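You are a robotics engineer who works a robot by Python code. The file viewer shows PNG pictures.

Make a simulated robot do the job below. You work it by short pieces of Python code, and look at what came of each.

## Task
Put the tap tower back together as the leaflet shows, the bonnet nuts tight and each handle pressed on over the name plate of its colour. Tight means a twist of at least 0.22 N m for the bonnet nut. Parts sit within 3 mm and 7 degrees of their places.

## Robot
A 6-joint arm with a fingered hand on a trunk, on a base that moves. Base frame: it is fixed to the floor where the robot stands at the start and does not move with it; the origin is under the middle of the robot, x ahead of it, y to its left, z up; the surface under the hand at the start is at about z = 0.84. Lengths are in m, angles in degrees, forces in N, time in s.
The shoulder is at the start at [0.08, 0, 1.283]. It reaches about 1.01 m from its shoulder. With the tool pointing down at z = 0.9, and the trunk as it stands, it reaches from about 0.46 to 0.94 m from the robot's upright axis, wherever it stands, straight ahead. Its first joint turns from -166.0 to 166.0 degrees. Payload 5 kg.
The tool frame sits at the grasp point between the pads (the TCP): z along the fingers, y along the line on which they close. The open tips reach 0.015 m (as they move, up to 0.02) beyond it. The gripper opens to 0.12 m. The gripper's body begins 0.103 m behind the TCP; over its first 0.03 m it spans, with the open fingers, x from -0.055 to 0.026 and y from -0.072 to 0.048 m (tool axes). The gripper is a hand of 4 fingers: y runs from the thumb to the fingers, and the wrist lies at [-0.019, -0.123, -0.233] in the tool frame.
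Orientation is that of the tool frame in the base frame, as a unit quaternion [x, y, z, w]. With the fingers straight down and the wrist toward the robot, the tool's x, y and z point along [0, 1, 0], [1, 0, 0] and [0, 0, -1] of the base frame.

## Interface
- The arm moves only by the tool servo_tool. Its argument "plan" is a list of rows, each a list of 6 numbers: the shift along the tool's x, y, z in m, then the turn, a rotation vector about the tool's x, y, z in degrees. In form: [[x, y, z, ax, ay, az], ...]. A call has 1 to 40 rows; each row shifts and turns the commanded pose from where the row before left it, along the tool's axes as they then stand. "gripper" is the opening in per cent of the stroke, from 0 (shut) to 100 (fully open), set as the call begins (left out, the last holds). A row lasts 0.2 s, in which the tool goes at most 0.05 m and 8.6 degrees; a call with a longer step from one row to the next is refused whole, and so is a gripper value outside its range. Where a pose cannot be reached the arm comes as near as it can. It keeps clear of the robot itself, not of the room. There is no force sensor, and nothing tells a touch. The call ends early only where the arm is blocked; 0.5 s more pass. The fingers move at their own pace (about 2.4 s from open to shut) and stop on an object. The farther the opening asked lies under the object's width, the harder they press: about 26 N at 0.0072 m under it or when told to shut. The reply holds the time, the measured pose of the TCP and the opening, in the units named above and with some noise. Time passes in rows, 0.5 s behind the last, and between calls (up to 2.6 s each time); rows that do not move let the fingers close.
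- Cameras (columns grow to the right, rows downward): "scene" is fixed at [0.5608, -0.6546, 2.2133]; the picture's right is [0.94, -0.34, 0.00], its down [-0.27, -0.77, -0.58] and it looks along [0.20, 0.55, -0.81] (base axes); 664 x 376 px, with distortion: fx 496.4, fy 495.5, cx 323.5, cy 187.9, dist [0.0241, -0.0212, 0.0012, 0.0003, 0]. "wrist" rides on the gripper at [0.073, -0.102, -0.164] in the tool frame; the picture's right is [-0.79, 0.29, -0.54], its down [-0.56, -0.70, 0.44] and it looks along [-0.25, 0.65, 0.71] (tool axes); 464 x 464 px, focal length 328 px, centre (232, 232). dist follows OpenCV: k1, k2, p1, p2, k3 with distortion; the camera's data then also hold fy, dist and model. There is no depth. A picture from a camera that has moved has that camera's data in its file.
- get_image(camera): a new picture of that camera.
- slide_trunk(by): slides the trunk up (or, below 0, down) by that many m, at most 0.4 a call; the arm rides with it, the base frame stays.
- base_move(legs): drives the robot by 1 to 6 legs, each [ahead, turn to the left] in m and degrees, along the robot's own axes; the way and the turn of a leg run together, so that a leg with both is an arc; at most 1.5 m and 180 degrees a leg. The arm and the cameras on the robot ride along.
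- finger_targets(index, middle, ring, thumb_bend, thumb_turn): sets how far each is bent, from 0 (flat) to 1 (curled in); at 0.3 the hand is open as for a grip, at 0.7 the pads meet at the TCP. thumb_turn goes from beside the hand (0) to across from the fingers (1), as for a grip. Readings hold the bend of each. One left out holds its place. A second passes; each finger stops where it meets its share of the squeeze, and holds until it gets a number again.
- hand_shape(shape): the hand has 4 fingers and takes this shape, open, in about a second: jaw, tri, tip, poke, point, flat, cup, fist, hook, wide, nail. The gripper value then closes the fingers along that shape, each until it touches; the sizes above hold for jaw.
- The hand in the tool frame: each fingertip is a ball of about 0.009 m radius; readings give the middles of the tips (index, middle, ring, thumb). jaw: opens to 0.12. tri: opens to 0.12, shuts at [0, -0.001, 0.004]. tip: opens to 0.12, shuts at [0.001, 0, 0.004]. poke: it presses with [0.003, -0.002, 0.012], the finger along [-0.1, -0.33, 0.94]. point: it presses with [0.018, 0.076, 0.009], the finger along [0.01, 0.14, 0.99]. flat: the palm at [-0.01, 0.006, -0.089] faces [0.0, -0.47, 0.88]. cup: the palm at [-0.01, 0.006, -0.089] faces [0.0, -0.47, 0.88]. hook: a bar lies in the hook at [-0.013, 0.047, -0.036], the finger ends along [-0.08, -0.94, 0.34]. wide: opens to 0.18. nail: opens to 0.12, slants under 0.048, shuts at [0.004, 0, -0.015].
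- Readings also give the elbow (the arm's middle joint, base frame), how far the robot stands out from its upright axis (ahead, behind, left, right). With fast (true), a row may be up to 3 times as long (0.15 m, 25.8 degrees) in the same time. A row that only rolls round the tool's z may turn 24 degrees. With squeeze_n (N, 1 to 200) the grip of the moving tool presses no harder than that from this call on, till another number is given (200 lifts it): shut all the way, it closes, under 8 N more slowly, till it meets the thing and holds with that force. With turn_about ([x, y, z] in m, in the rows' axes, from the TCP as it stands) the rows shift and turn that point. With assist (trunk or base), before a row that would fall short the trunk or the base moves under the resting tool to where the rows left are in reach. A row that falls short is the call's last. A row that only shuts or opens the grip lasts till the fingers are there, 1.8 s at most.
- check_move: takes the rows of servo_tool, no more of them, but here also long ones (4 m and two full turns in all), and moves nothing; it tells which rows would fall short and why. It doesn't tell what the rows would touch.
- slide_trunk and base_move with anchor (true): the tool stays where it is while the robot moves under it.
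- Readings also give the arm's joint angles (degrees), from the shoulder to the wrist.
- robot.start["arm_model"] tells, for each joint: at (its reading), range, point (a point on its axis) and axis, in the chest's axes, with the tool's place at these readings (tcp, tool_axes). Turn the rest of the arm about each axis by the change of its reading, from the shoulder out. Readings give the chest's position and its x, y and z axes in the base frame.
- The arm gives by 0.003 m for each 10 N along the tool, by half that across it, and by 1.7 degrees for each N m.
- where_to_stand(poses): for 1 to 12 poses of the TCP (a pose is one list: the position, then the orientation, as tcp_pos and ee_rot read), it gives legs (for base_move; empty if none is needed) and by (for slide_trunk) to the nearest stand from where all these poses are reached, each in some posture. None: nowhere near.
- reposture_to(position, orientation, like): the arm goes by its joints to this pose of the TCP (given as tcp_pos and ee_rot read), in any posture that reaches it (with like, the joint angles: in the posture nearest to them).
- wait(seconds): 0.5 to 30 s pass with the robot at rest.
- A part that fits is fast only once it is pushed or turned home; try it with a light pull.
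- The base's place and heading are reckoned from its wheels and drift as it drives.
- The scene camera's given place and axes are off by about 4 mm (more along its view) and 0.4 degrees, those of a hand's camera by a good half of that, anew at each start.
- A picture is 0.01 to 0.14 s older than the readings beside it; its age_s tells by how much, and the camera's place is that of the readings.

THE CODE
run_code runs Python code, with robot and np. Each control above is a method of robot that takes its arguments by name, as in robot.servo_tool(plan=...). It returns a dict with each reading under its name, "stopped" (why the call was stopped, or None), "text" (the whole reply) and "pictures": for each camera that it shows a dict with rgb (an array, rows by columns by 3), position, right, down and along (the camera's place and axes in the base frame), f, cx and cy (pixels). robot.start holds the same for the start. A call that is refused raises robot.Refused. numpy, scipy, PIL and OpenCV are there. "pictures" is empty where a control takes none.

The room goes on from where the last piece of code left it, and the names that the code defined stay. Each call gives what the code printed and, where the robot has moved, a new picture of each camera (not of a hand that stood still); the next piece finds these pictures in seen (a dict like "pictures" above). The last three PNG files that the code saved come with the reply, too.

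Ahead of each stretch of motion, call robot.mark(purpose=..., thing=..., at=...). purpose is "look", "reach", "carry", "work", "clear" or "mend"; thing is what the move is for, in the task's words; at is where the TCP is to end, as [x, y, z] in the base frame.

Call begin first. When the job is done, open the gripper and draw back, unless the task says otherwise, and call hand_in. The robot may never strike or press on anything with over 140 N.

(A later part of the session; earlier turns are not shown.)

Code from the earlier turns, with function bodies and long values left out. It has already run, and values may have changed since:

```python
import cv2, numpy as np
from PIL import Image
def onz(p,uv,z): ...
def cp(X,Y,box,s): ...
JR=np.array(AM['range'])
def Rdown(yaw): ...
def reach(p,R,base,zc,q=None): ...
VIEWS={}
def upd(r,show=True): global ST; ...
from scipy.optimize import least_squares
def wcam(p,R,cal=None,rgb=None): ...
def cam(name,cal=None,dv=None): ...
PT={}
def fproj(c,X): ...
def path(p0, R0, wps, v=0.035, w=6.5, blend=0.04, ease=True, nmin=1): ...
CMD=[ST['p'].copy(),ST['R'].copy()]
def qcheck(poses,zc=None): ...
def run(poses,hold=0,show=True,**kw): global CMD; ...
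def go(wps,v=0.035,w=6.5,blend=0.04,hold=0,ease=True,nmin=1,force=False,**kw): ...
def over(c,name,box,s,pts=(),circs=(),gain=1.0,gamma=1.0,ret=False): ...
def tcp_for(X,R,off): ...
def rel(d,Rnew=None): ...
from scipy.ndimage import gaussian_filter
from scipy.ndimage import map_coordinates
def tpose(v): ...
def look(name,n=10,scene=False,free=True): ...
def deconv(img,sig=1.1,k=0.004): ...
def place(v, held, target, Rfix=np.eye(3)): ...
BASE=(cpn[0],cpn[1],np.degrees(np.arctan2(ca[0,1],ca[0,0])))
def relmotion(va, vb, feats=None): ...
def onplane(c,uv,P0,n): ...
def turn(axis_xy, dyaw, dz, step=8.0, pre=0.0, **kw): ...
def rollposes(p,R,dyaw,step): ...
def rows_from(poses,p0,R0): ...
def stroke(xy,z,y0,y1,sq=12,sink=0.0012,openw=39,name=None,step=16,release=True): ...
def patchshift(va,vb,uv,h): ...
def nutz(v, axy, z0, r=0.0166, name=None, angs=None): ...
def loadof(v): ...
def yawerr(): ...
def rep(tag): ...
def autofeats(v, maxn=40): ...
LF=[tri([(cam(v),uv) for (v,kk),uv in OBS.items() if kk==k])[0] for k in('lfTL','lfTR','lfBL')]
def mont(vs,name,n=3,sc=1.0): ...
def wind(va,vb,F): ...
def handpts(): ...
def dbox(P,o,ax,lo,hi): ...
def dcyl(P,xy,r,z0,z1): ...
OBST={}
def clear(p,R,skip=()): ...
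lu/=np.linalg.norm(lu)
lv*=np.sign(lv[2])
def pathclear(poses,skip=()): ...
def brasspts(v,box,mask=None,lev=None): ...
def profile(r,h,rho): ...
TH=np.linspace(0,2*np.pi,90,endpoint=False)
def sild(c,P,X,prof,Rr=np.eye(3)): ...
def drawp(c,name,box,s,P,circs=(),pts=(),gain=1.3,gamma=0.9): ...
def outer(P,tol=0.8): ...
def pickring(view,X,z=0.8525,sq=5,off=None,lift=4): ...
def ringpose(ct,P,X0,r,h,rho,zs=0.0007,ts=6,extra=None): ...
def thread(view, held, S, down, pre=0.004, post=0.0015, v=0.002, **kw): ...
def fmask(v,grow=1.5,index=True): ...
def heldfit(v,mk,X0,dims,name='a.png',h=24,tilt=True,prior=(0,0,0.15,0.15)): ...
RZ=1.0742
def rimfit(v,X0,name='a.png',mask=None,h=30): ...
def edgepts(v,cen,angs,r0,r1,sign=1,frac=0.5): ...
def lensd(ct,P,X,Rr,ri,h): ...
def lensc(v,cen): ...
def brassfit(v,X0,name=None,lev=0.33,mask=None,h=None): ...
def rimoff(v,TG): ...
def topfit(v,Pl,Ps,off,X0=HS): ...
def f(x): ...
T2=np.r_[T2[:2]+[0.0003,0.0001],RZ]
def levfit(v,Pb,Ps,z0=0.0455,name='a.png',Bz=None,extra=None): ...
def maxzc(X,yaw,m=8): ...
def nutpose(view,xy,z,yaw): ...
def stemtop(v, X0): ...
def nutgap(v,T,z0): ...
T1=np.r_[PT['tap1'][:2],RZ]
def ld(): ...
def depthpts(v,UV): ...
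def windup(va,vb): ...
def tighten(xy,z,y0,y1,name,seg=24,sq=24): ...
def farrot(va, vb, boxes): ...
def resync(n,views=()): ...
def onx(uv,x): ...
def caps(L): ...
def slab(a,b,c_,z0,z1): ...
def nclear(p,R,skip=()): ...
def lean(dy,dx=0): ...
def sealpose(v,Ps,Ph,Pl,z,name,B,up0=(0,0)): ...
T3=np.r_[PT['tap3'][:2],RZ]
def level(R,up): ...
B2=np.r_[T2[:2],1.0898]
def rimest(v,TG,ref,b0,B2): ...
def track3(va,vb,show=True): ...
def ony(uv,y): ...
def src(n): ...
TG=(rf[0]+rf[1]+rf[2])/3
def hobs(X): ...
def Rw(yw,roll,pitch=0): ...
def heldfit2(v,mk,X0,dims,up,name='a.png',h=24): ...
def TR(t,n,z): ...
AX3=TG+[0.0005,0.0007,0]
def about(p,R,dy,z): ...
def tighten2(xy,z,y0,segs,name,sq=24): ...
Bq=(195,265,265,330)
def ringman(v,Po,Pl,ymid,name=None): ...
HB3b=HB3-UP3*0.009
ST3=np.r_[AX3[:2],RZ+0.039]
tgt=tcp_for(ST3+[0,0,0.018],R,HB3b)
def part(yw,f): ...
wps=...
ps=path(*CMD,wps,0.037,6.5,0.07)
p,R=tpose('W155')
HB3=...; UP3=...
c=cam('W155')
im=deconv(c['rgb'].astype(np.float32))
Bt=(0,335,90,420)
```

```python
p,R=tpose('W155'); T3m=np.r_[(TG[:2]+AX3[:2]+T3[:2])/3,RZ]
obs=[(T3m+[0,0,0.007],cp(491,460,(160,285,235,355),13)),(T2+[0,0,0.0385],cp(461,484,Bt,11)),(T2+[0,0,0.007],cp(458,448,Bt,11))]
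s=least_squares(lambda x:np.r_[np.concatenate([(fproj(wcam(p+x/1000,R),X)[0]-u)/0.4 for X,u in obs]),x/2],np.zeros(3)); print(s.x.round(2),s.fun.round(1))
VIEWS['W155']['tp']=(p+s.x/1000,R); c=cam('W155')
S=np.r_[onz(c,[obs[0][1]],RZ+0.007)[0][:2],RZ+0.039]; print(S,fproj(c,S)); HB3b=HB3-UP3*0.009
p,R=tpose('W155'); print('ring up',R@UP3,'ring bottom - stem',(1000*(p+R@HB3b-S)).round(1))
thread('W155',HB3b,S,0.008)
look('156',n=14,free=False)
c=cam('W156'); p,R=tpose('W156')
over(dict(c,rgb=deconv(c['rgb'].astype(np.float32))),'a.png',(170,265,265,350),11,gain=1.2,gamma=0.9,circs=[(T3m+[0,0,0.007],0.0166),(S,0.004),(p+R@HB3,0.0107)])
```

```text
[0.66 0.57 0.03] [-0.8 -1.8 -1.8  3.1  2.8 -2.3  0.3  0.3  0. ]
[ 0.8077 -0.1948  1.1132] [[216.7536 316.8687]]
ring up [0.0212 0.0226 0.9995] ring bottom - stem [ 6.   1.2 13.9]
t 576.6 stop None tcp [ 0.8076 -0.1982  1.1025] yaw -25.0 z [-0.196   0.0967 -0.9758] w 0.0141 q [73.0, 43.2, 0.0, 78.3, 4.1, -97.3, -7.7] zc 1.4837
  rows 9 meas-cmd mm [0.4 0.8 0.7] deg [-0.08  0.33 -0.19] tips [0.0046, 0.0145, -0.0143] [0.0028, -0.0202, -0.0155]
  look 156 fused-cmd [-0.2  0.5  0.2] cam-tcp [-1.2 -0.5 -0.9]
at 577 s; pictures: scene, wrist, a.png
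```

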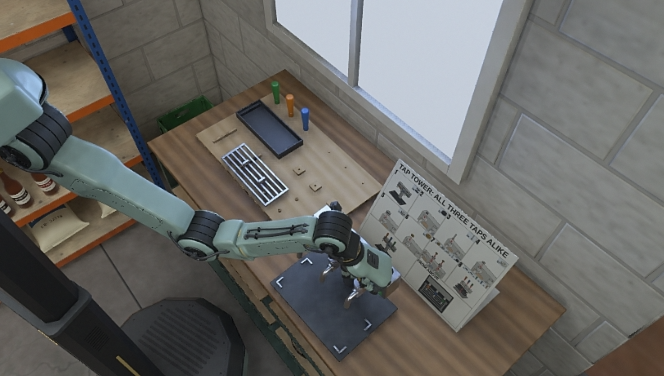

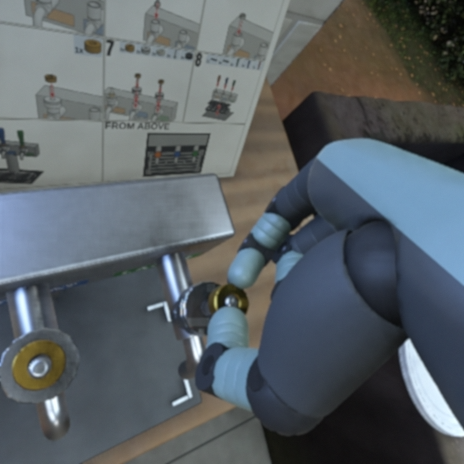

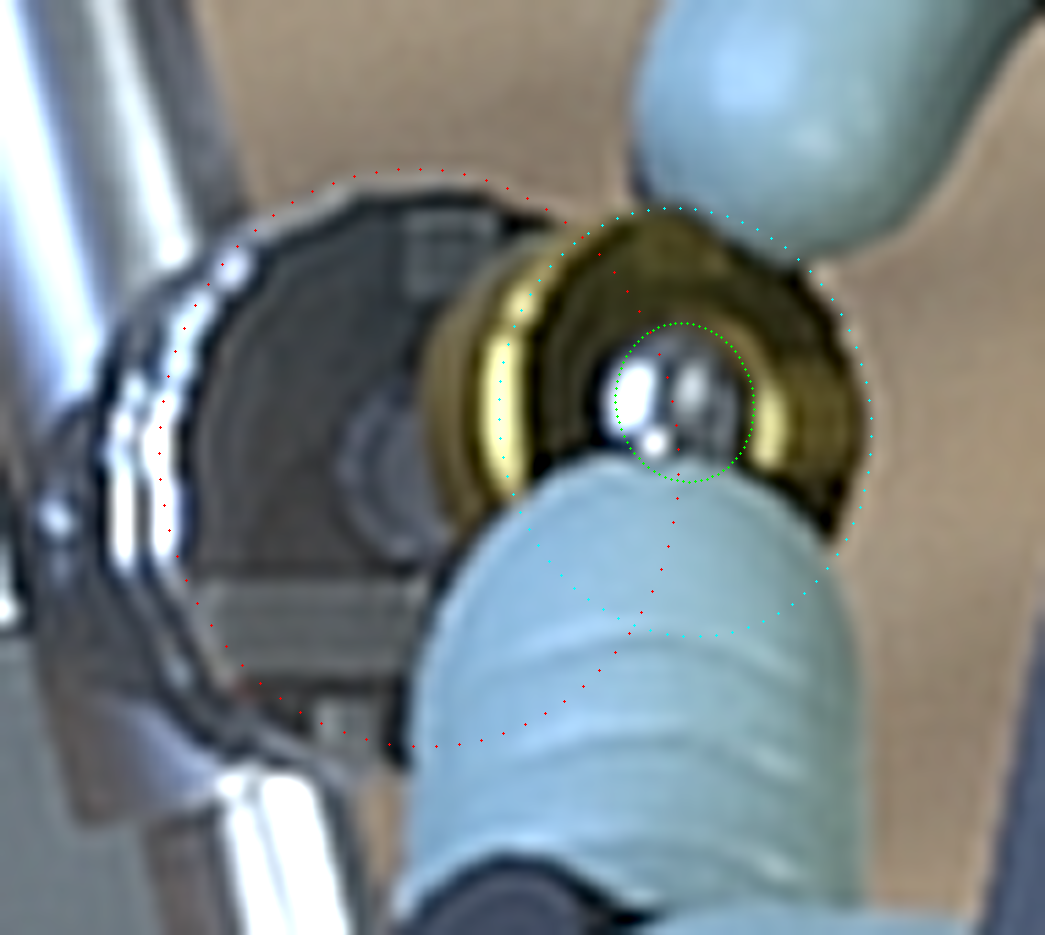

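```python
go([rel([0,0,-0.0238])],v=0.005)
look('157',n=6,free=False)
robot.mark(purpose='clear',thing='brass ring',at=[0.808,-0.198,1.15])
run([],hold=1,gripper=27,squeeze_n=200)
go([rel([0,0,0.04]),(np.array([0.808,-0.198,1.152]),Rdown(-25))],v=0.016,blend=0.01)
look('158',n=14,scene=True)
c=cam('W158')
over(dict(c,rgb=deconv(c['rgb'].astype(np.float32))),'a.png',(0,290,230,420),6,gain=1.2,gamma=0.9,circs=[(T3m+[0,0,0.007],0.0166),(T3m+[0,0,0.039],0.004),(T3m+[0,0,0.0158],0.0107),(T2+[0,0,0.0158],0.0107)])
```

```text
t 578.2 stop None tcp [ 0.8073 -0.1976  1.0807] yaw -25.0 z [-0.1921  0.0945 -0.9768] w 0.0138 q [73.1, 41.7, 0.0, 77.2, 4.1, -94.5, -7.9] zc 1.4838
  rows 7 meas-cmd mm [0.1 1.4 2.7] deg [-0.22  0.11 -0.25] tips [0.0054, 0.0155, -0.0142] [0.0028, -0.0202, -0.0155]
  look 157 fused-cmd [-0.7  1.3  2.2] cam-tcp [-1.5 -0.2 -1. ]
t 579.7 stop None tcp [ 0.8061 -0.1982  1.0774] yaw -25.0 z [-0.1933  0.0961 -0.9764] w 0.0357 q [73.1, 41.7, 0.0, 76.9, 4.1, -94.4, -7.9] zc 1.4837
  rows 1 meas-cmd mm [-1.1  0.8 -0.6] deg [-0.11  0.17 -0.2 ] tips [0.0032, 0.0255, -0.0153] [0.0032, -0.0264, -0.0169]
t 581.5 stop None tcp [ 0.8089 -0.1985  1.153 ] yaw -25.0 z [-0.0017 -0.0011 -1.    ] w 0.0348 q [73.6, 38.8, 0.0, 92.9, 5.7, -95.0, -7.2] zc 1.4837
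  rows 7 meas-cmd mm [ 0.9 -0.5  1. ] deg [-0.06  0.1  -0.  ] tips [0.0032, 0.0255, -0.0153] [0.0035, -0.0258, -0.0169]
  look 158 fused-cmd [ 0.4 -0.   0.2] cam-tcp [ 0.9  1.3 -0.5]
at 581 s; pictures: scene, wrist, a.png
```

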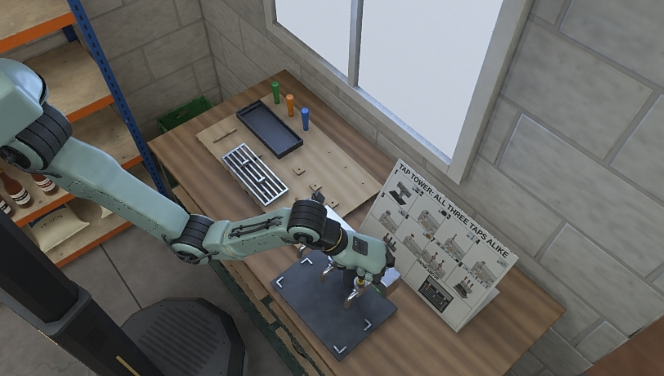

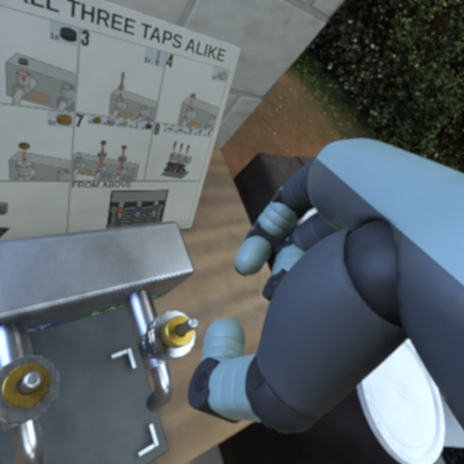

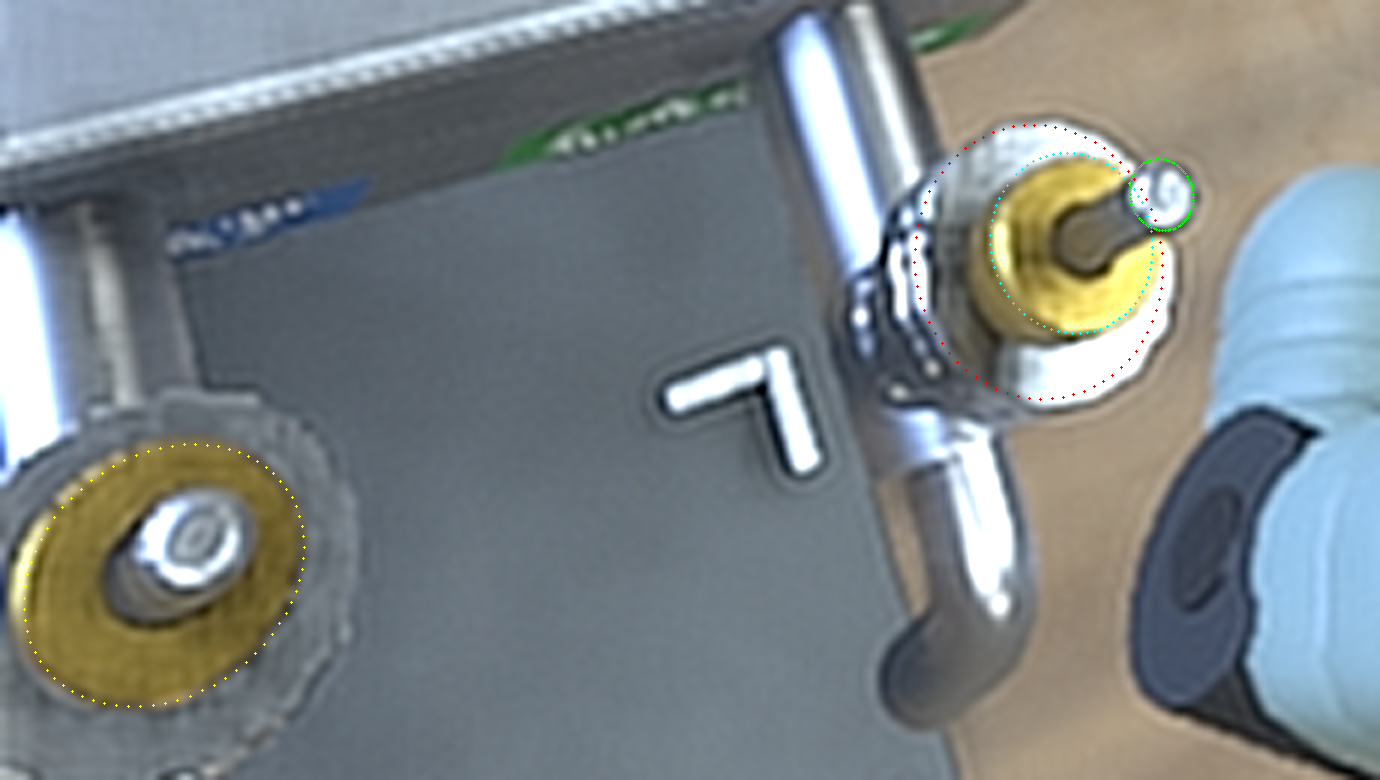

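```python
def leafrect(v,u0,u1,v0,v1,s=5000):
    c=cam(v); U,V=np.meshgrid(np.arange(u0,u1,1/s),np.arange(v1,v0,-1/s)); X=LF[2]+U[...,None]*lu+V[...,None]*lv
    uv=fproj(c,X.reshape(-1,3)).reshape(*U.shape,2).astype(np.float32)
    im=cv2.remap(deconv(c['rgb'].astype(np.float32),sig=1.0),uv[...,0],uv[...,1],cv2.INTER_CUBIC); return np.clip(im*1.35,0,255).astype(np.uint8)
Image.fromarray(leafrect('W155',0.17,0.43,0.0,0.2)).save('a.png')
Image.fromarray(leafrect('W149',0.17,0.43,0.0,0.2)).save('b.png')
```

```text
at 581 s; pictures: a.png, b.png
```

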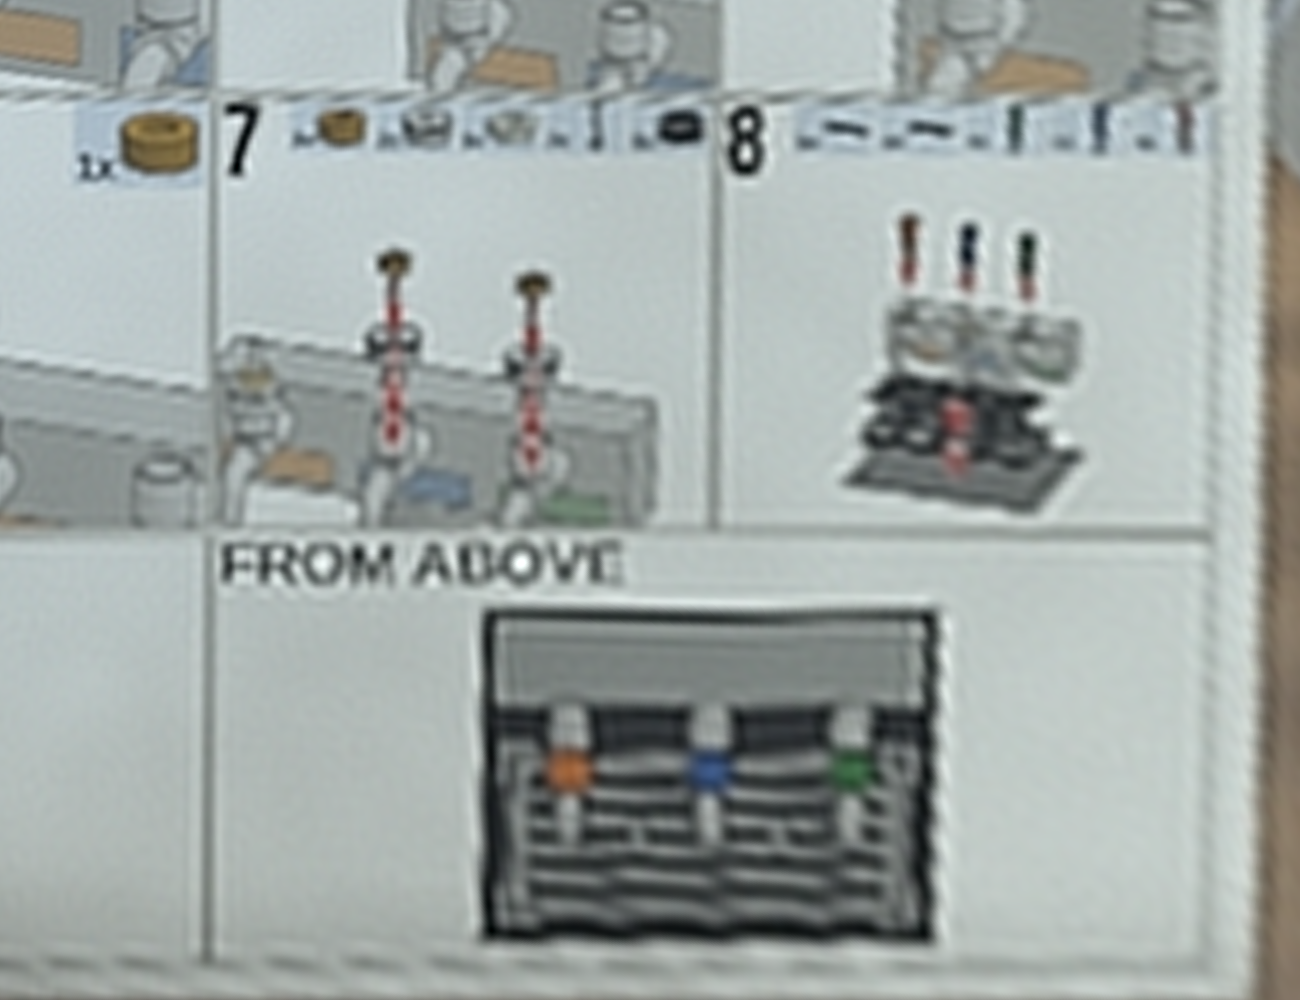

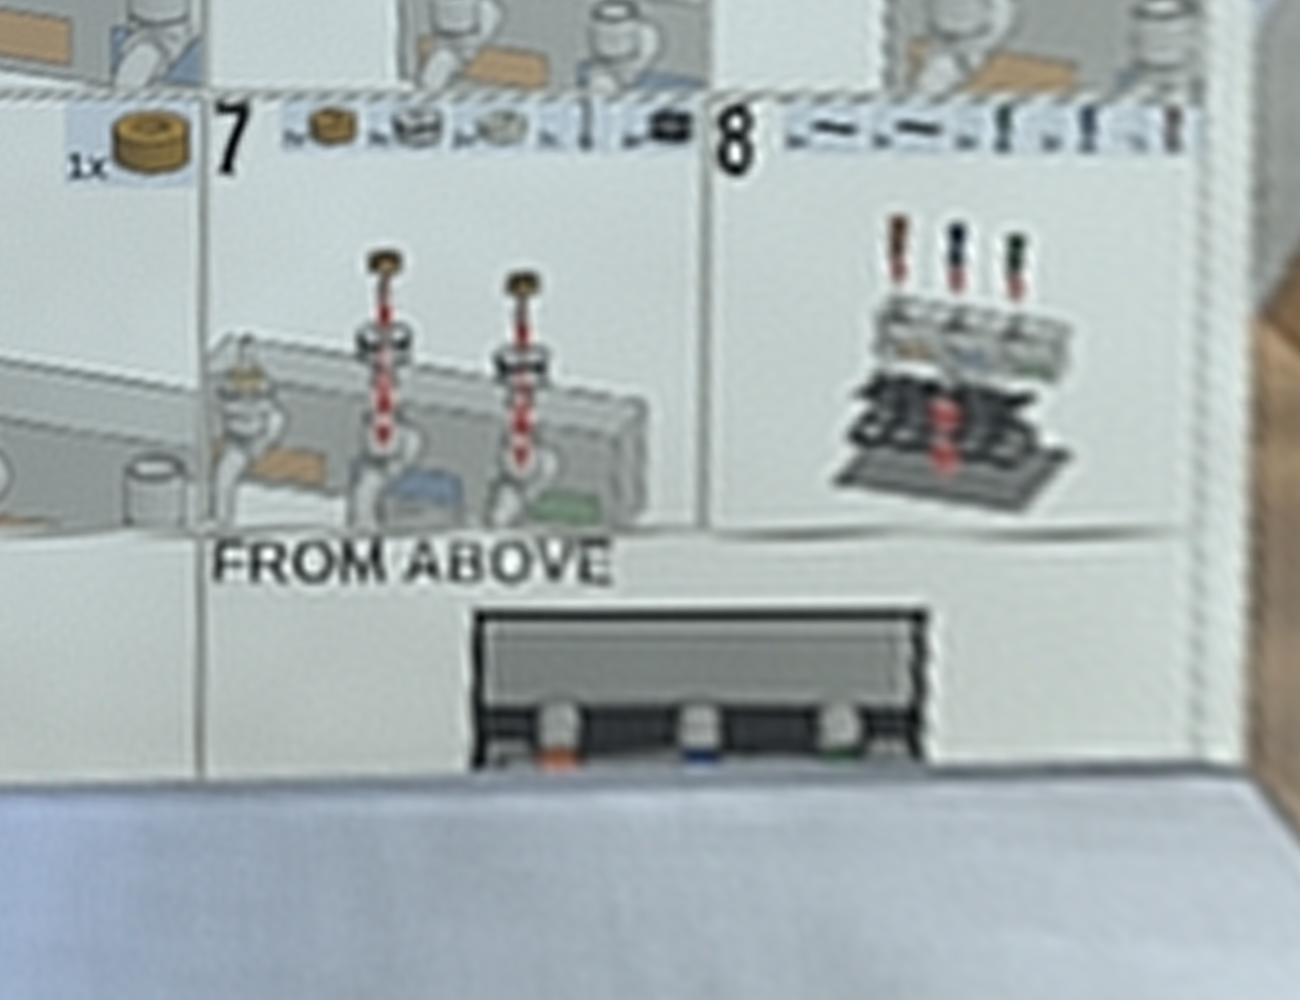

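```python
def zcs(X,R,mm=8):
    ok=[zc for zc in np.arange(1.25,1.5601,0.01) if reach(np.array(X),R,BASE,zc)[0]>=mm and reach(np.array(X),R,BASE,zc)[1][3]>22]
    return (round(ok[0],2),round(ok[-1],2)) if ok else None
for k in ('otop','btop','gtop'):
    X=PT[k]; yn=np.degrees(np.arctan2(X[1]-0.158,X[0]-0.225))
    print(k,X,round(yn),[(dz,zcs(np.r_[X[:2],0.954-dz],Rdown(yn))) for dz in (0.025,0.04)])
for T in (T1,T2,T3m):
    yn=np.degrees(np.arctan2(T[1]-0.158,T[0]-0.225))
    print(T,round(yn),[(z,zcs(np.r_[T[:2],z],Rdown(yn),5)) for z in (1.15,1.19,1.21,1.23)])
print(JR)
```

```text
otop [0.8728 0.6228 0.954 ] 36 [(0.025, (np.float64(1.25), np.float64(1.48))), (0.04, (np.float64(1.25), np.float64(1.46)))]
btop [0.9032 0.5396 0.9529] 29 [(0.025, (np.float64(1.25), np.float64(1.52))), (0.04, (np.float64(1.25), np.float64(1.5)))]
gtop [0.8424 0.707  0.9523] 42 [(0.025, (np.float64(1.25), np.float64(1.41))), (0.04, (np.float64(1.25), np.float64(1.39)))]
[ 0.739  -0.0181  1.0742] -19 [(1.15, (np.float64(1.48), np.float64(1.56))), (1.19, (np.float64(1.52), np.float64(1.56))), (1.21, (np.float64(1.54), np.float64(1.56))), (1.23, (np.float64(1.56), np.float64(1.56)))]
[ 0.7735 -0.1064  1.0742] -26 [(1.15, (np.float64(1.43), np.float64(1.56))), (1.19, (np.float64(1.47), np.float64(1.56))), (1.21, (np.float64(1.49), np.float64(1.56))), (1.23, (np.float64(1.51), np.float64(1.56)))]
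[ 0.8081 -0.1946  1.0742] -31 [(1.15, (np.float64(1.35), np.float64(1.56))), (1.19, (np.float64(1.39), np.float64(1.56))), (1.21, (np.float64(1.41), np.float64(1.56))), (1.23, (np.float64(1.43), np.float64(1.56)))]
[[-164.  164.]
 [ -66.  124.]
 [   0.    0.]
 [   2.  147.]
 [-164.  164.]
 [-115.  115.]
 [-172.  172.]]
at 581 s; pictures: none, as the robot has not moved
```

```python
XH=PT['btop'].copy(); R=Rdown(29); ph=tcp_for(np.r_[XH[:2],0.985],R,[0,-0.001,0])
wps=[(np.array([0.822,-0.11,1.165]),Rdown(-15)),(np.array([0.865,0.22,1.13]),Rdown(10)),(ph+[-0.006,-0.03,0.045],Rdown(27)),(ph,R)]
ps=path(*CMD,wps,0.044,7,0.06)
print(len(ps),qcheck(ps)[0],pathclear(ps[1:]))
assert qcheck(ps)[0].min()>5
robot.mark(purpose='reach',thing='blue handle',at=[float(ph[0]),float(ph[1]),0.918])
upd(robot.hand_shape(shape='tri'))
run(ps,gripper=40,squeeze_n=200)
look('159',n=14)
c=cam('W159')
over(c,'a.png',(110,260,260,400),7,gain=1.4,gamma=0.9,circs=[(XH,0.0135),(np.r_[XH[:2],0.8565],0.0095)])
```

```text
20 [19 18 16 15 14 14 15 15 16 18 20 22 26 29 33 37 42 48 53 49] ('hb', np.float64(0.024))
t 582.4 stop None tcp [ 0.8089 -0.1983  1.1528] yaw -25.0 z [-0.0034 -0.0022 -1.    ] w 0.1125 q [73.6, 38.9, 0.0, 92.7, 5.7, -95.1, -7.3] zc 1.4837
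t 586.9 stop None tcp [0.9054 0.5408 0.9853] yaw 28.9 z [-0.0038 -0.0024 -1.    ] w 0.0482 q [11.2, 45.6, 0.0, 50.0, 0.8, -58.9, -1.2] zc 1.4837
  rows 20 meas-cmd mm [1.3 0.7 0.3] deg [-0.14  0.22 -0.08] tips [0.0111, 0.0333, 0.0056] [-0.0002, -0.0355, 0.0037]
  look 159 fused-cmd [0.7 0.8 0.2] cam-tcp [0.7 2.  0.2]
at 587 s; pictures: scene, wrist, a.png
```

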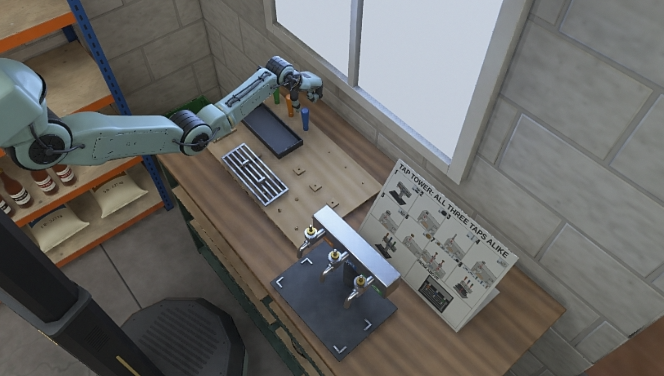

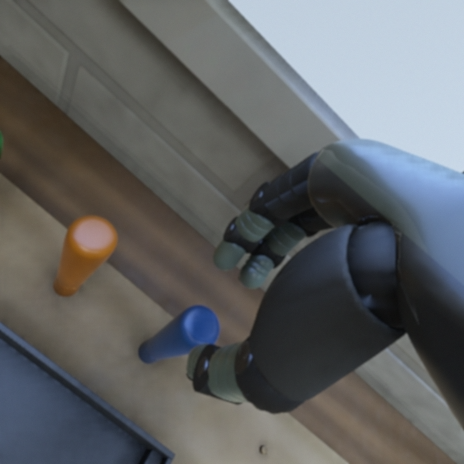

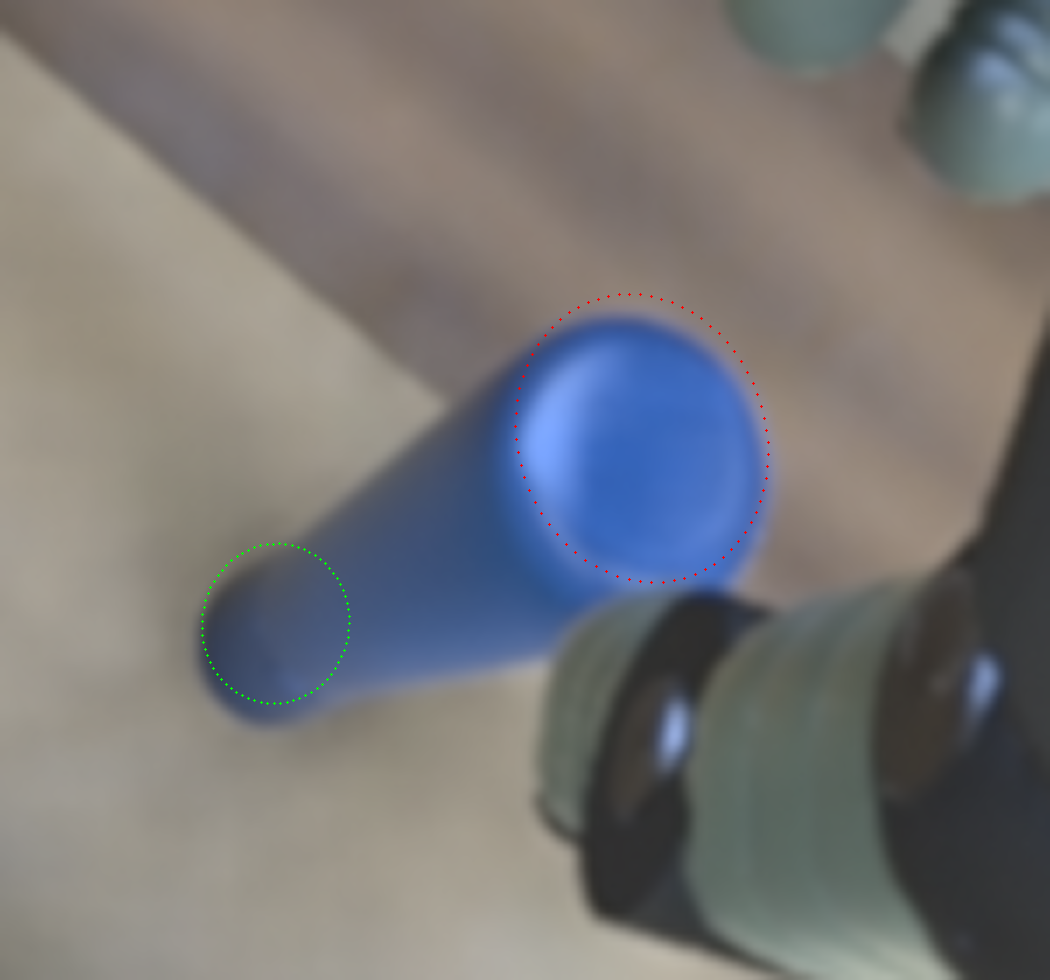

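```python
HPR=dict(r0=0.0095,h1=0.014,r1=0.0147,H=0.097,rho=0.005)
def hsegs(q=None):
    q=q or HPR; top=[(q['r1']-q['rho']+q['rho']*np.cos(a),q['H']-q['rho']+q['rho']*np.sin(a)) for a in np.radians([0,30,60,90])]
    return [[(q['r0']-0.0007,0),(q['r0'],0.0007),(q['r0'],q['h1'])],[(q['r0'],q['h1'])]+top]
def hdist(c,P,Bt_,Rr,q=None): return np.min([sild(c,P,Bt_,s_,Rr) for s_ in hsegs(q)],0)
def hedges(c,Bt_,Rr,mask=None,rng=3.5,q=None,ming=3):
    m=np.zeros((c['rgb'].shape[0]*4,c['rgb'].shape[1]*4),np.uint8)
    for s_ in hsegs(q):
        Q=fproj(c,np.vstack([Bt_+np.c_[r*np.cos(TH),r*np.sin(TH),0*TH+z]@Rr.T for r,z in s_])); cv2.fillConvexPoly(m,cv2.convexHull(np.round(Q*4+1.5).astype(np.int32)),1)
    C=max(cv2.findContours(m,cv2.RETR_EXTERNAL,cv2.CHAIN_APPROX_NONE)[0],key=len)[:,0].astype(float); C=gaussian_filter((C-1.5)/4,(5,0),mode='wrap')
    Tn=np.roll(C,-4,0)-np.roll(C,4,0); N=np.c_[Tn[:,1],-Tn[:,0]]; N/=np.linalg.norm(N,axis=1)[:,None]+1e-9; g=c['rgb'].astype(np.float32); out=[]; ts=np.linspace(-rng,rng,int(rng*10)+1); Hh,Ww=g.shape[:2]
    for u,n in zip(C[::10],N[::10]):
        uv=u+ts[:,None]*n
        if uv.min()<1 or uv[:,0].max()>Ww-2 or uv[:,1].max()>Hh-2: continue
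        if mask is not None and not mask[np.round(uv[:,1]).astype(int),np.round(uv[:,0]).astype(int)].all(): continue
        pr=np.stack([map_coordinates(g[...,k],[uv[:,1],uv[:,0]],order=1) for k in range(3)],1); pr=pr-0.6*pr.mean(1,keepdims=True)
        gr=np.linalg.norm(gaussian_filter(pr,(3,0),order=(1,0),mode='nearest'),axis=1)*5; k=gr.argmax()
        if 1<k<len(ts)-2 and gr[k]>ming: out.append(uv[k])
    return np.array(out)
def handmask(v,poly=None,grow=2):
    # free of the hand: by its greyish-green look is not safe, so by polygons
    m=np.zeros((464,464),np.uint8)
    for p_ in poly or []: cv2.fillPoly(m,[np.array(p_,np.int32)],1)
    return cv2.dilate(m,np.ones((2*grow+1,2*grow+1),np.uint8))==0
MT=handmask(None,[[(186,352),(200,343),(220,345),(240,340),(262,290),(464,290),(464,464),(186,464)]])
obs=[]
for v,mk_ in (('W118',None),('W123',None),('W124',handmask(None,[[(250,208),(300,160),(320,300),(232,280),(240,235)]])),('W131',None),('W133',None),('W127',0),('W159',MT),('W130',None)):
    if mk_ is 0: continue
    c=cam(v); B0=np.r_[XH[:2]+[-0.0005,-0.001],0.8563]
    for it in range(3):
        P=hedges(c,B0,np.eye(3),mk_)
        s=least_squares(lambda x:hdist(c,P,np.r_[x/1000,0.8563],np.eye(3)),B0[:2]*1000,loss='cauchy',f_scale=0.4); B0=np.r_[s.x/1000,0.8563]
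    obs.append((v,c,P,B0)); print(v,len(P),B0.round(4),np.std(s.fun).round(2))
ks_=['r0','h1','r1','H','rho']
def f(x):
    q=dict(zip(ks_,x[:5]/1000)); e=[hdist(c,P,np.r_[x[5:7]/1000,0.8563]+x[7+3*i:10+3*i]/1000,np.eye(3),q)/0.3 for i,(v,c,P,B0) in enumerate(obs)]
    return np.concatenate(e+[x[7:]/0.7*3])
s=least_squares(f,np.r_[[HPR[k]*1000 for k in ks_],obs[0][3][:2]*1000,np.zeros(3*len(obs))],loss='cauchy'); print(s.x[:7].round(2),s.x[7:].reshape(-1,3).round(1),np.std(s.fun)*0.3)
HPR=dict(zip(ks_,s.x[:5]/1000))
v,c,P,B0=obs[3]; drawp(c,'a.png',(95,45,230,220),6,P,gain=1.4)
```

```text
code256:28: SyntaxWarning: "is" with 'int' literal. Did you mean "=="?
  if mk_ is 0: continue
W118 101 [0.9058 0.5405 0.8563] 0.83
W123 84 [0.9034 0.5388 0.8563] 0.65
W124 114 [0.9035 0.5395 0.8563] 0.9
W131 126 [0.9051 0.5407 0.8563] 0.68
W133 127 [0.9046 0.5408 0.8563] 0.74
W159 63 [0.9023 0.5375 0.8563] 0.62
W130 120 [0.9063 0.5398 0.8563] 1.3
[  9.51  22.15  14.74  99.8    5.77 902.02 538.27] [[ 1.8  0.7 -1. ]
 [-0.  -0.5 -0. ]
 [ 0.  -0.  -1. ]
 [-0.7 -0.   0.1]
 [-1.1  0.1  0.1]
 [-0.  -0.8 -1.8]
 [ 0.3  0.8  0.3]] 0.47048037867550435
at 587 s; pictures: a.png
```

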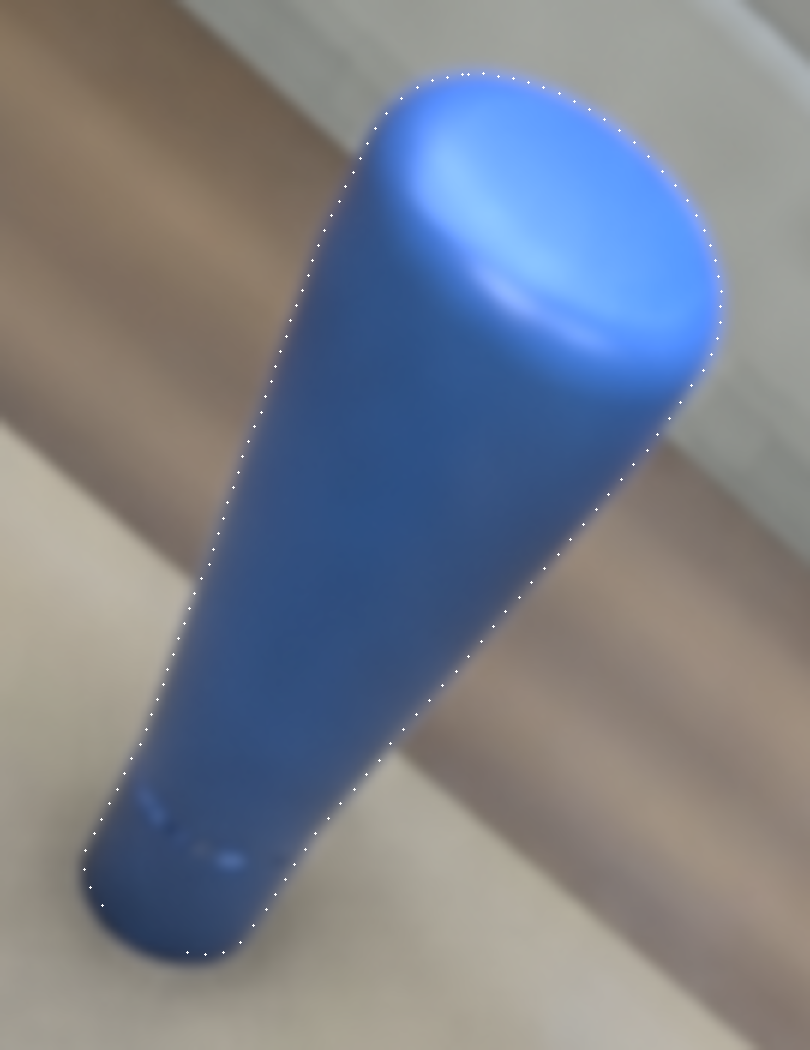

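```python
HPR['h1']=0.020
def hfit(v,B0,mask,name=None,box=None):
    c=cam(v); B0=np.array(B0,float)
    for it in range(3):
        P=hedges(c,B0,np.eye(3),mask)
        s=least_squares(lambda x:np.r_[hdist(c,P,np.r_[x[:2]/1000,0.8563+x[2]/1000],np.eye(3))/0.5,x[2]/1.0*3],np.r_[B0[:2]*1000,0],loss='cauchy'); B0=np.r_[s.x[:2]/1000,0.8563+s.x[2]/1000]
    if name: drawp(c,name,box,7,P,circs=[(B0,HPR['r0']),(B0+[0,0,0.094],HPR['r1'])],gain=1.4)
    return B0,len(P),round(float(np.std(s.fun[:-1])*0.5),2)
BH,n_,e=hfit('W159',[0.902,0.5375,0.8563],MT); print(BH,n_,e)
GZ=0.062; HOFF=np.array([0.0,-0.0015,0])
a=place('W159',HOFF,BH+[0,0,GZ])
go([(a[0]+[0,0,0.045],a[1]),a],v=0.014,blend=0.006)
look('160',n=14)
c=cam('W160')
over(c,'a.png',(140,220,310,370),6,gain=1.4,gamma=0.9,circs=[(BH+[0,0,0.094],0.0147),(BH,0.0095)])
```

```text
[0.902  0.5375 0.8545] 64 0.43
t 588.7 stop None tcp [0.9028 0.5372 0.9179] yaw 28.8 z [-0.0045  0.0003 -1.    ] w 0.0482 q [11.4, 46.7, 0.0, 36.3, 1.1, -46.1, -1.7] zc 1.4837
  rows 7 meas-cmd mm [ 0.2 -0.3  1.5] deg [ 0.02  0.26 -0.17] tips [0.0111, 0.0333, 0.0056] [-0.0002, -0.0355, 0.0037]
  look 160 fused-cmd [0.1 0.1 0.3] cam-tcp [ 0.1  1.1 -1.5]
at 589 s; pictures: scene, wrist, a.png
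```

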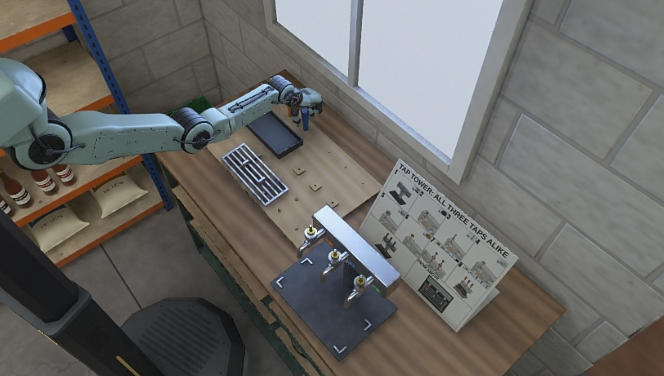

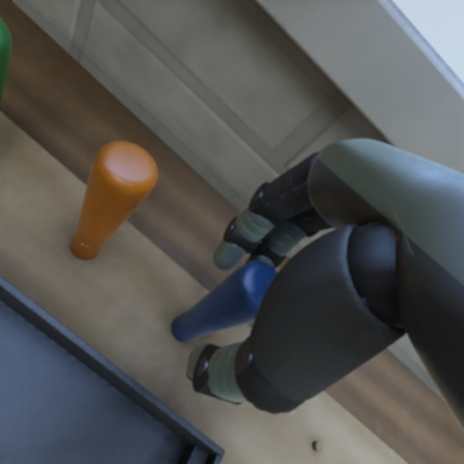

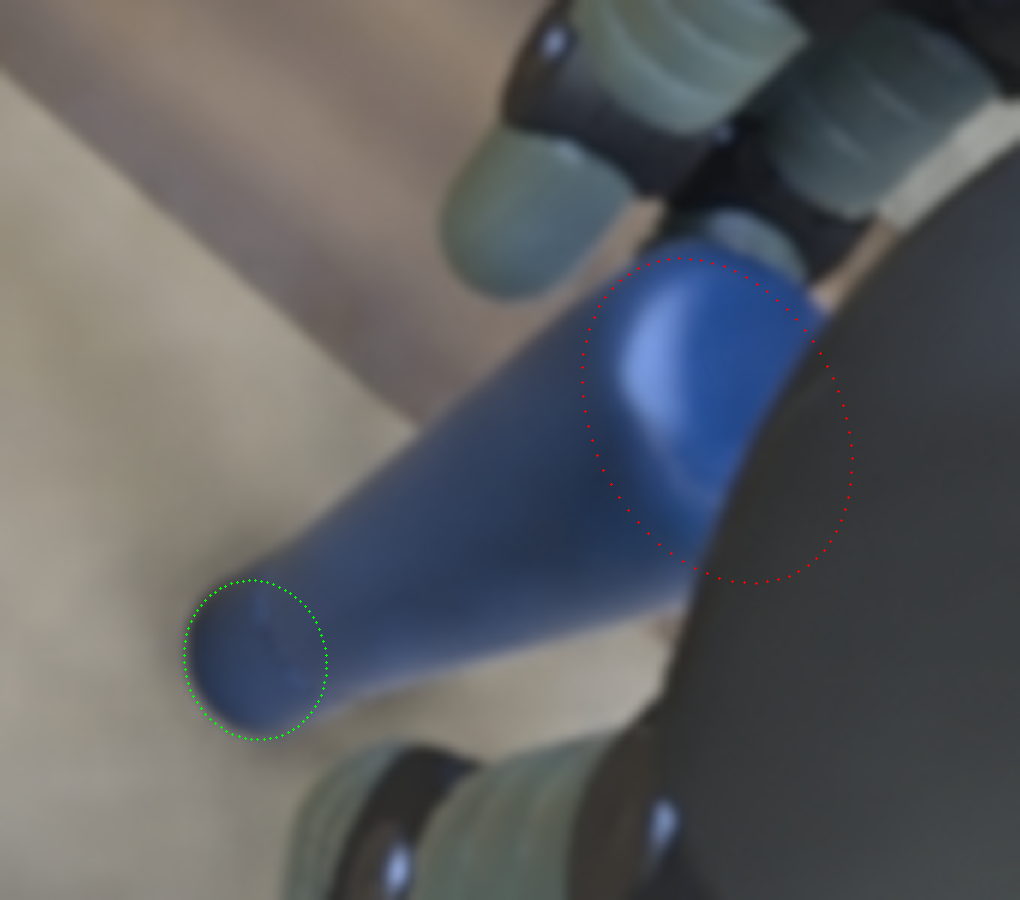

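```python
MT2=handmask(None,[[(186,360),(198,345),(208,342),(220,346),(240,342),(250,334),(255,314),(263,294),(278,272),(310,240),(464,240),(464,464),(186,464)]],grow=1)
BH2,n_,e=hfit('W160',BH,MT2,name='a.png',box=(160,245,290,355)); p,R=tpose('W160'); print(BH2,n_,e,'foot in tool',(R.T@(BH2-p)).round(4),'at grip',(R.T@(BH2+[0,0,0.058]-p)).round(4),ST['fingertips'])
```

```text
[0.9021 0.5381 0.8553] 79 0.49 foot in tool [ 0.0007 -0.0001  0.0615] at grip [ 0.0007 -0.0004  0.0035] [[0.0111, 0.0333, 0.0056], [-0.0105, 0.0334, 0.0053], [-0.0327, -0.0082, -0.0651], [-0.0002, -0.0355, 0.0037]]
at 589 s; pictures: a.png
```

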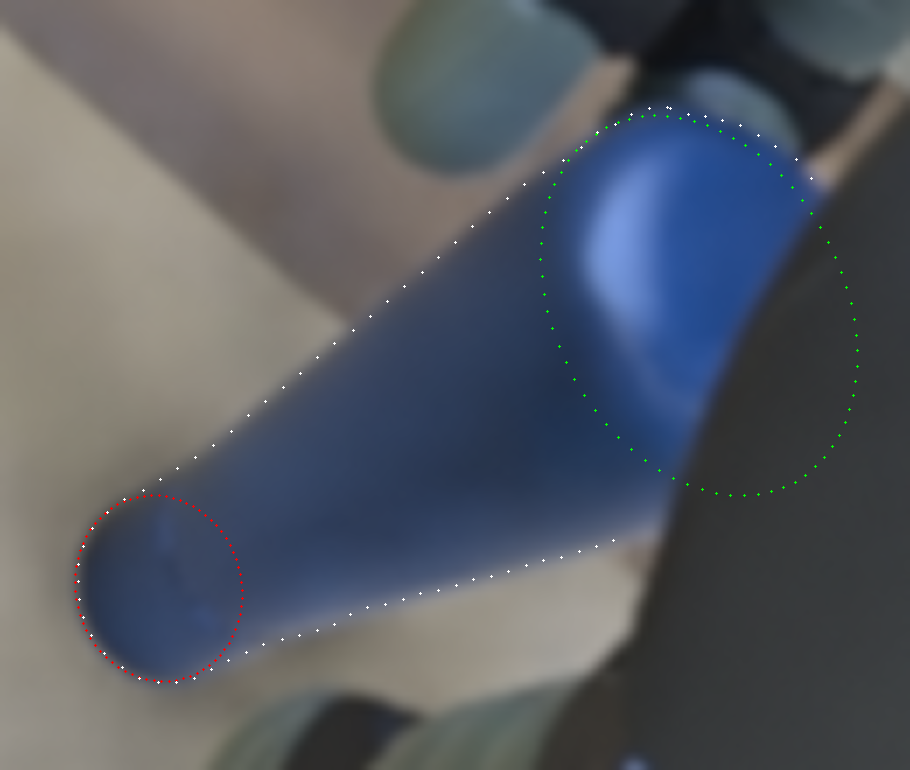

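```python
run([],hold=1,gripper=0,squeeze_n=20); print(ST['fingertips'])
robot.mark(purpose='carry',thing='blue handle',at=[float(T2[0]),float(T2[1]),1.152])
go([rel([0,0,0.04])],v=0.008,ease=False); print(ST['fingertips'])
look('161',n=14)
c=cam('W161'); p,R=tpose('W161'); HF=np.array([0.0007,-0.0001,0.0615])
over(c,'a.png',(140,220,310,370),6,gain=1.4,gamma=0.9,circs=[(p+R@HF+[0,0,0.094],0.0147),(p+R@HF,0.0095)])
```

```text
t 590.4 stop None tcp [0.9026 0.5371 0.9177] yaw 28.8 z [-0.0027 -0.0007 -1.    ] w 0.0174 q [11.3, 46.6, 0.0, 36.4, 1.1, -46.2, -1.7] zc 1.4837
  rows 1 meas-cmd mm [-0.1 -0.4  1.2] deg [-0.05  0.17 -0.17] tips [0.0109, 0.0158, 0.0044] [0.0003, -0.0188, 0.003]
[[0.0109, 0.0158, 0.0044], [-0.0107, 0.0159, 0.0046], [-0.0323, -0.0076, -0.0678], [0.0003, -0.0188, 0.003]]
t 592.0 stop None tcp [0.9019 0.5381 0.9564] yaw 28.8 z [ 0.0017 -0.001  -1.    ] w 0.0164 q [11.3, 44.7, 0.0, 46.8, 0.9, -54.6, -1.4] zc 1.4837
  rows 6 meas-cmd mm [-0.8  0.6 -0.1] deg [-0.07 -0.09 -0.17] tips [0.0122, 0.016, 0.0051] [0.0003, -0.0188, 0.003]
[[0.0122, 0.016, 0.0051], [-0.0123, 0.016, 0.0045], [-0.0331, -0.0054, -0.0777], [0.0003, -0.0188, 0.003]]
  look 161 fused-cmd [-0.1  0.2  0.1] cam-tcp [ 1.  -0.   0.9]
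at 592 s; pictures: scene, wrist, a.png
```

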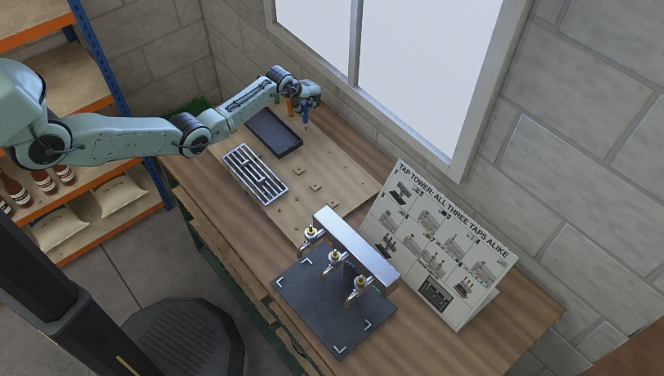

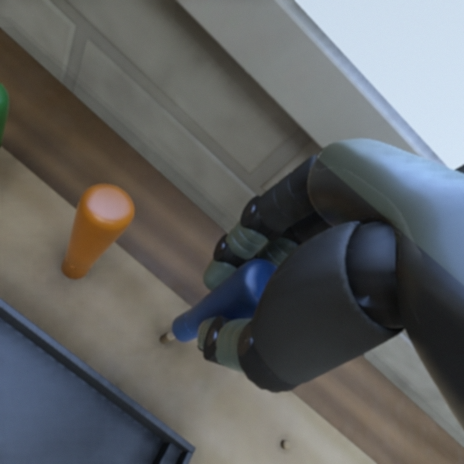

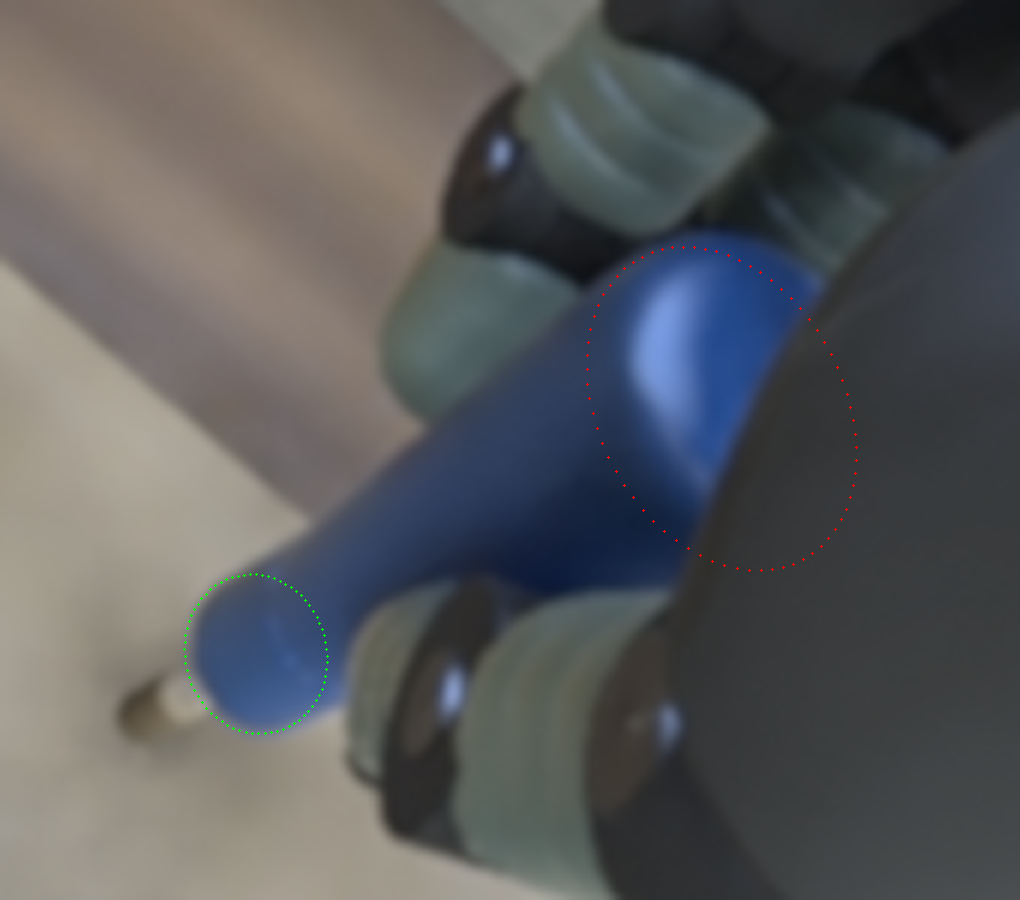

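```python
OBST.pop('hb',None)
def footclear(ps,skip=()):
    return min(min((round(float(f(np.array([p+R@HF]))[0])-0.0095,3),k) for k,f in OBST.items() if k not in skip) for p,R in ps)
R=Rdown(-26); tgt=tcp_for(T2+[0,0,0.039+0.02],R,HF)
wps=[(np.array([0.90,0.47,1.05]),Rdown(25)),(np.array([0.875,0.16,1.175]),Rdown(1)),(tgt+[0.025,0.045,0.002],Rdown(-21)),(tgt,R)]
ps=path(*CMD,wps,0.04,6.5,0.07)
print(len(ps),qcheck(ps)[0],footclear(ps[1:]),footclear(ps[1:],('stem2',)))
assert qcheck(ps)[0].min()>3
run(ps); print(ST['fingertips'])
look('162',n=16,scene=True)
c=cam('W162'); p,R=tpose('W162')
over(dict(c,rgb=deconv(c['rgb'].astype(np.float32))),'a.png',(120,240,290,385),6,gain=1.2,gamma=0.9,circs=[(p+R@HF,0.0095),(T2+[0,0,0.039],0.004),(T2+[0,0,0.0158],0.0107),(T2+[0,0,0.007],0.0166)])
```

```text
21 [49 53 47 41 36 33 29 26 23 20 17 15 13 11 10  9  8  7  7  7  7] (0.01, 'stem2') (0.042, 'tap2')
t 596.6 stop None tcp [ 0.7725 -0.1071  1.1946] yaw -25.9 z [ 0.0004 -0.0044 -1.    ] w 0.0156 q [66.9, 34.3, 0.0, 111.3, 1.2, -108.5, -1.3] zc 1.4837
  rows 21 meas-cmd mm [-0.8 -0.  -0.1] deg [-0.25 -0.02  0.11] tips [0.0109, 0.0161, 0.0053] [0.0003, -0.0188, 0.003]
[[0.0109, 0.0161, 0.0053], [-0.0123, 0.016, 0.0045], [-0.0331, -0.0054, -0.0777], [0.0003, -0.0188, 0.003]]
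  look 162 fused-cmd [-0.2  0.2 -0.5] cam-tcp [ 0.7  0.7 -2.4]
at 597 s; pictures: scene, wrist, a.png
```

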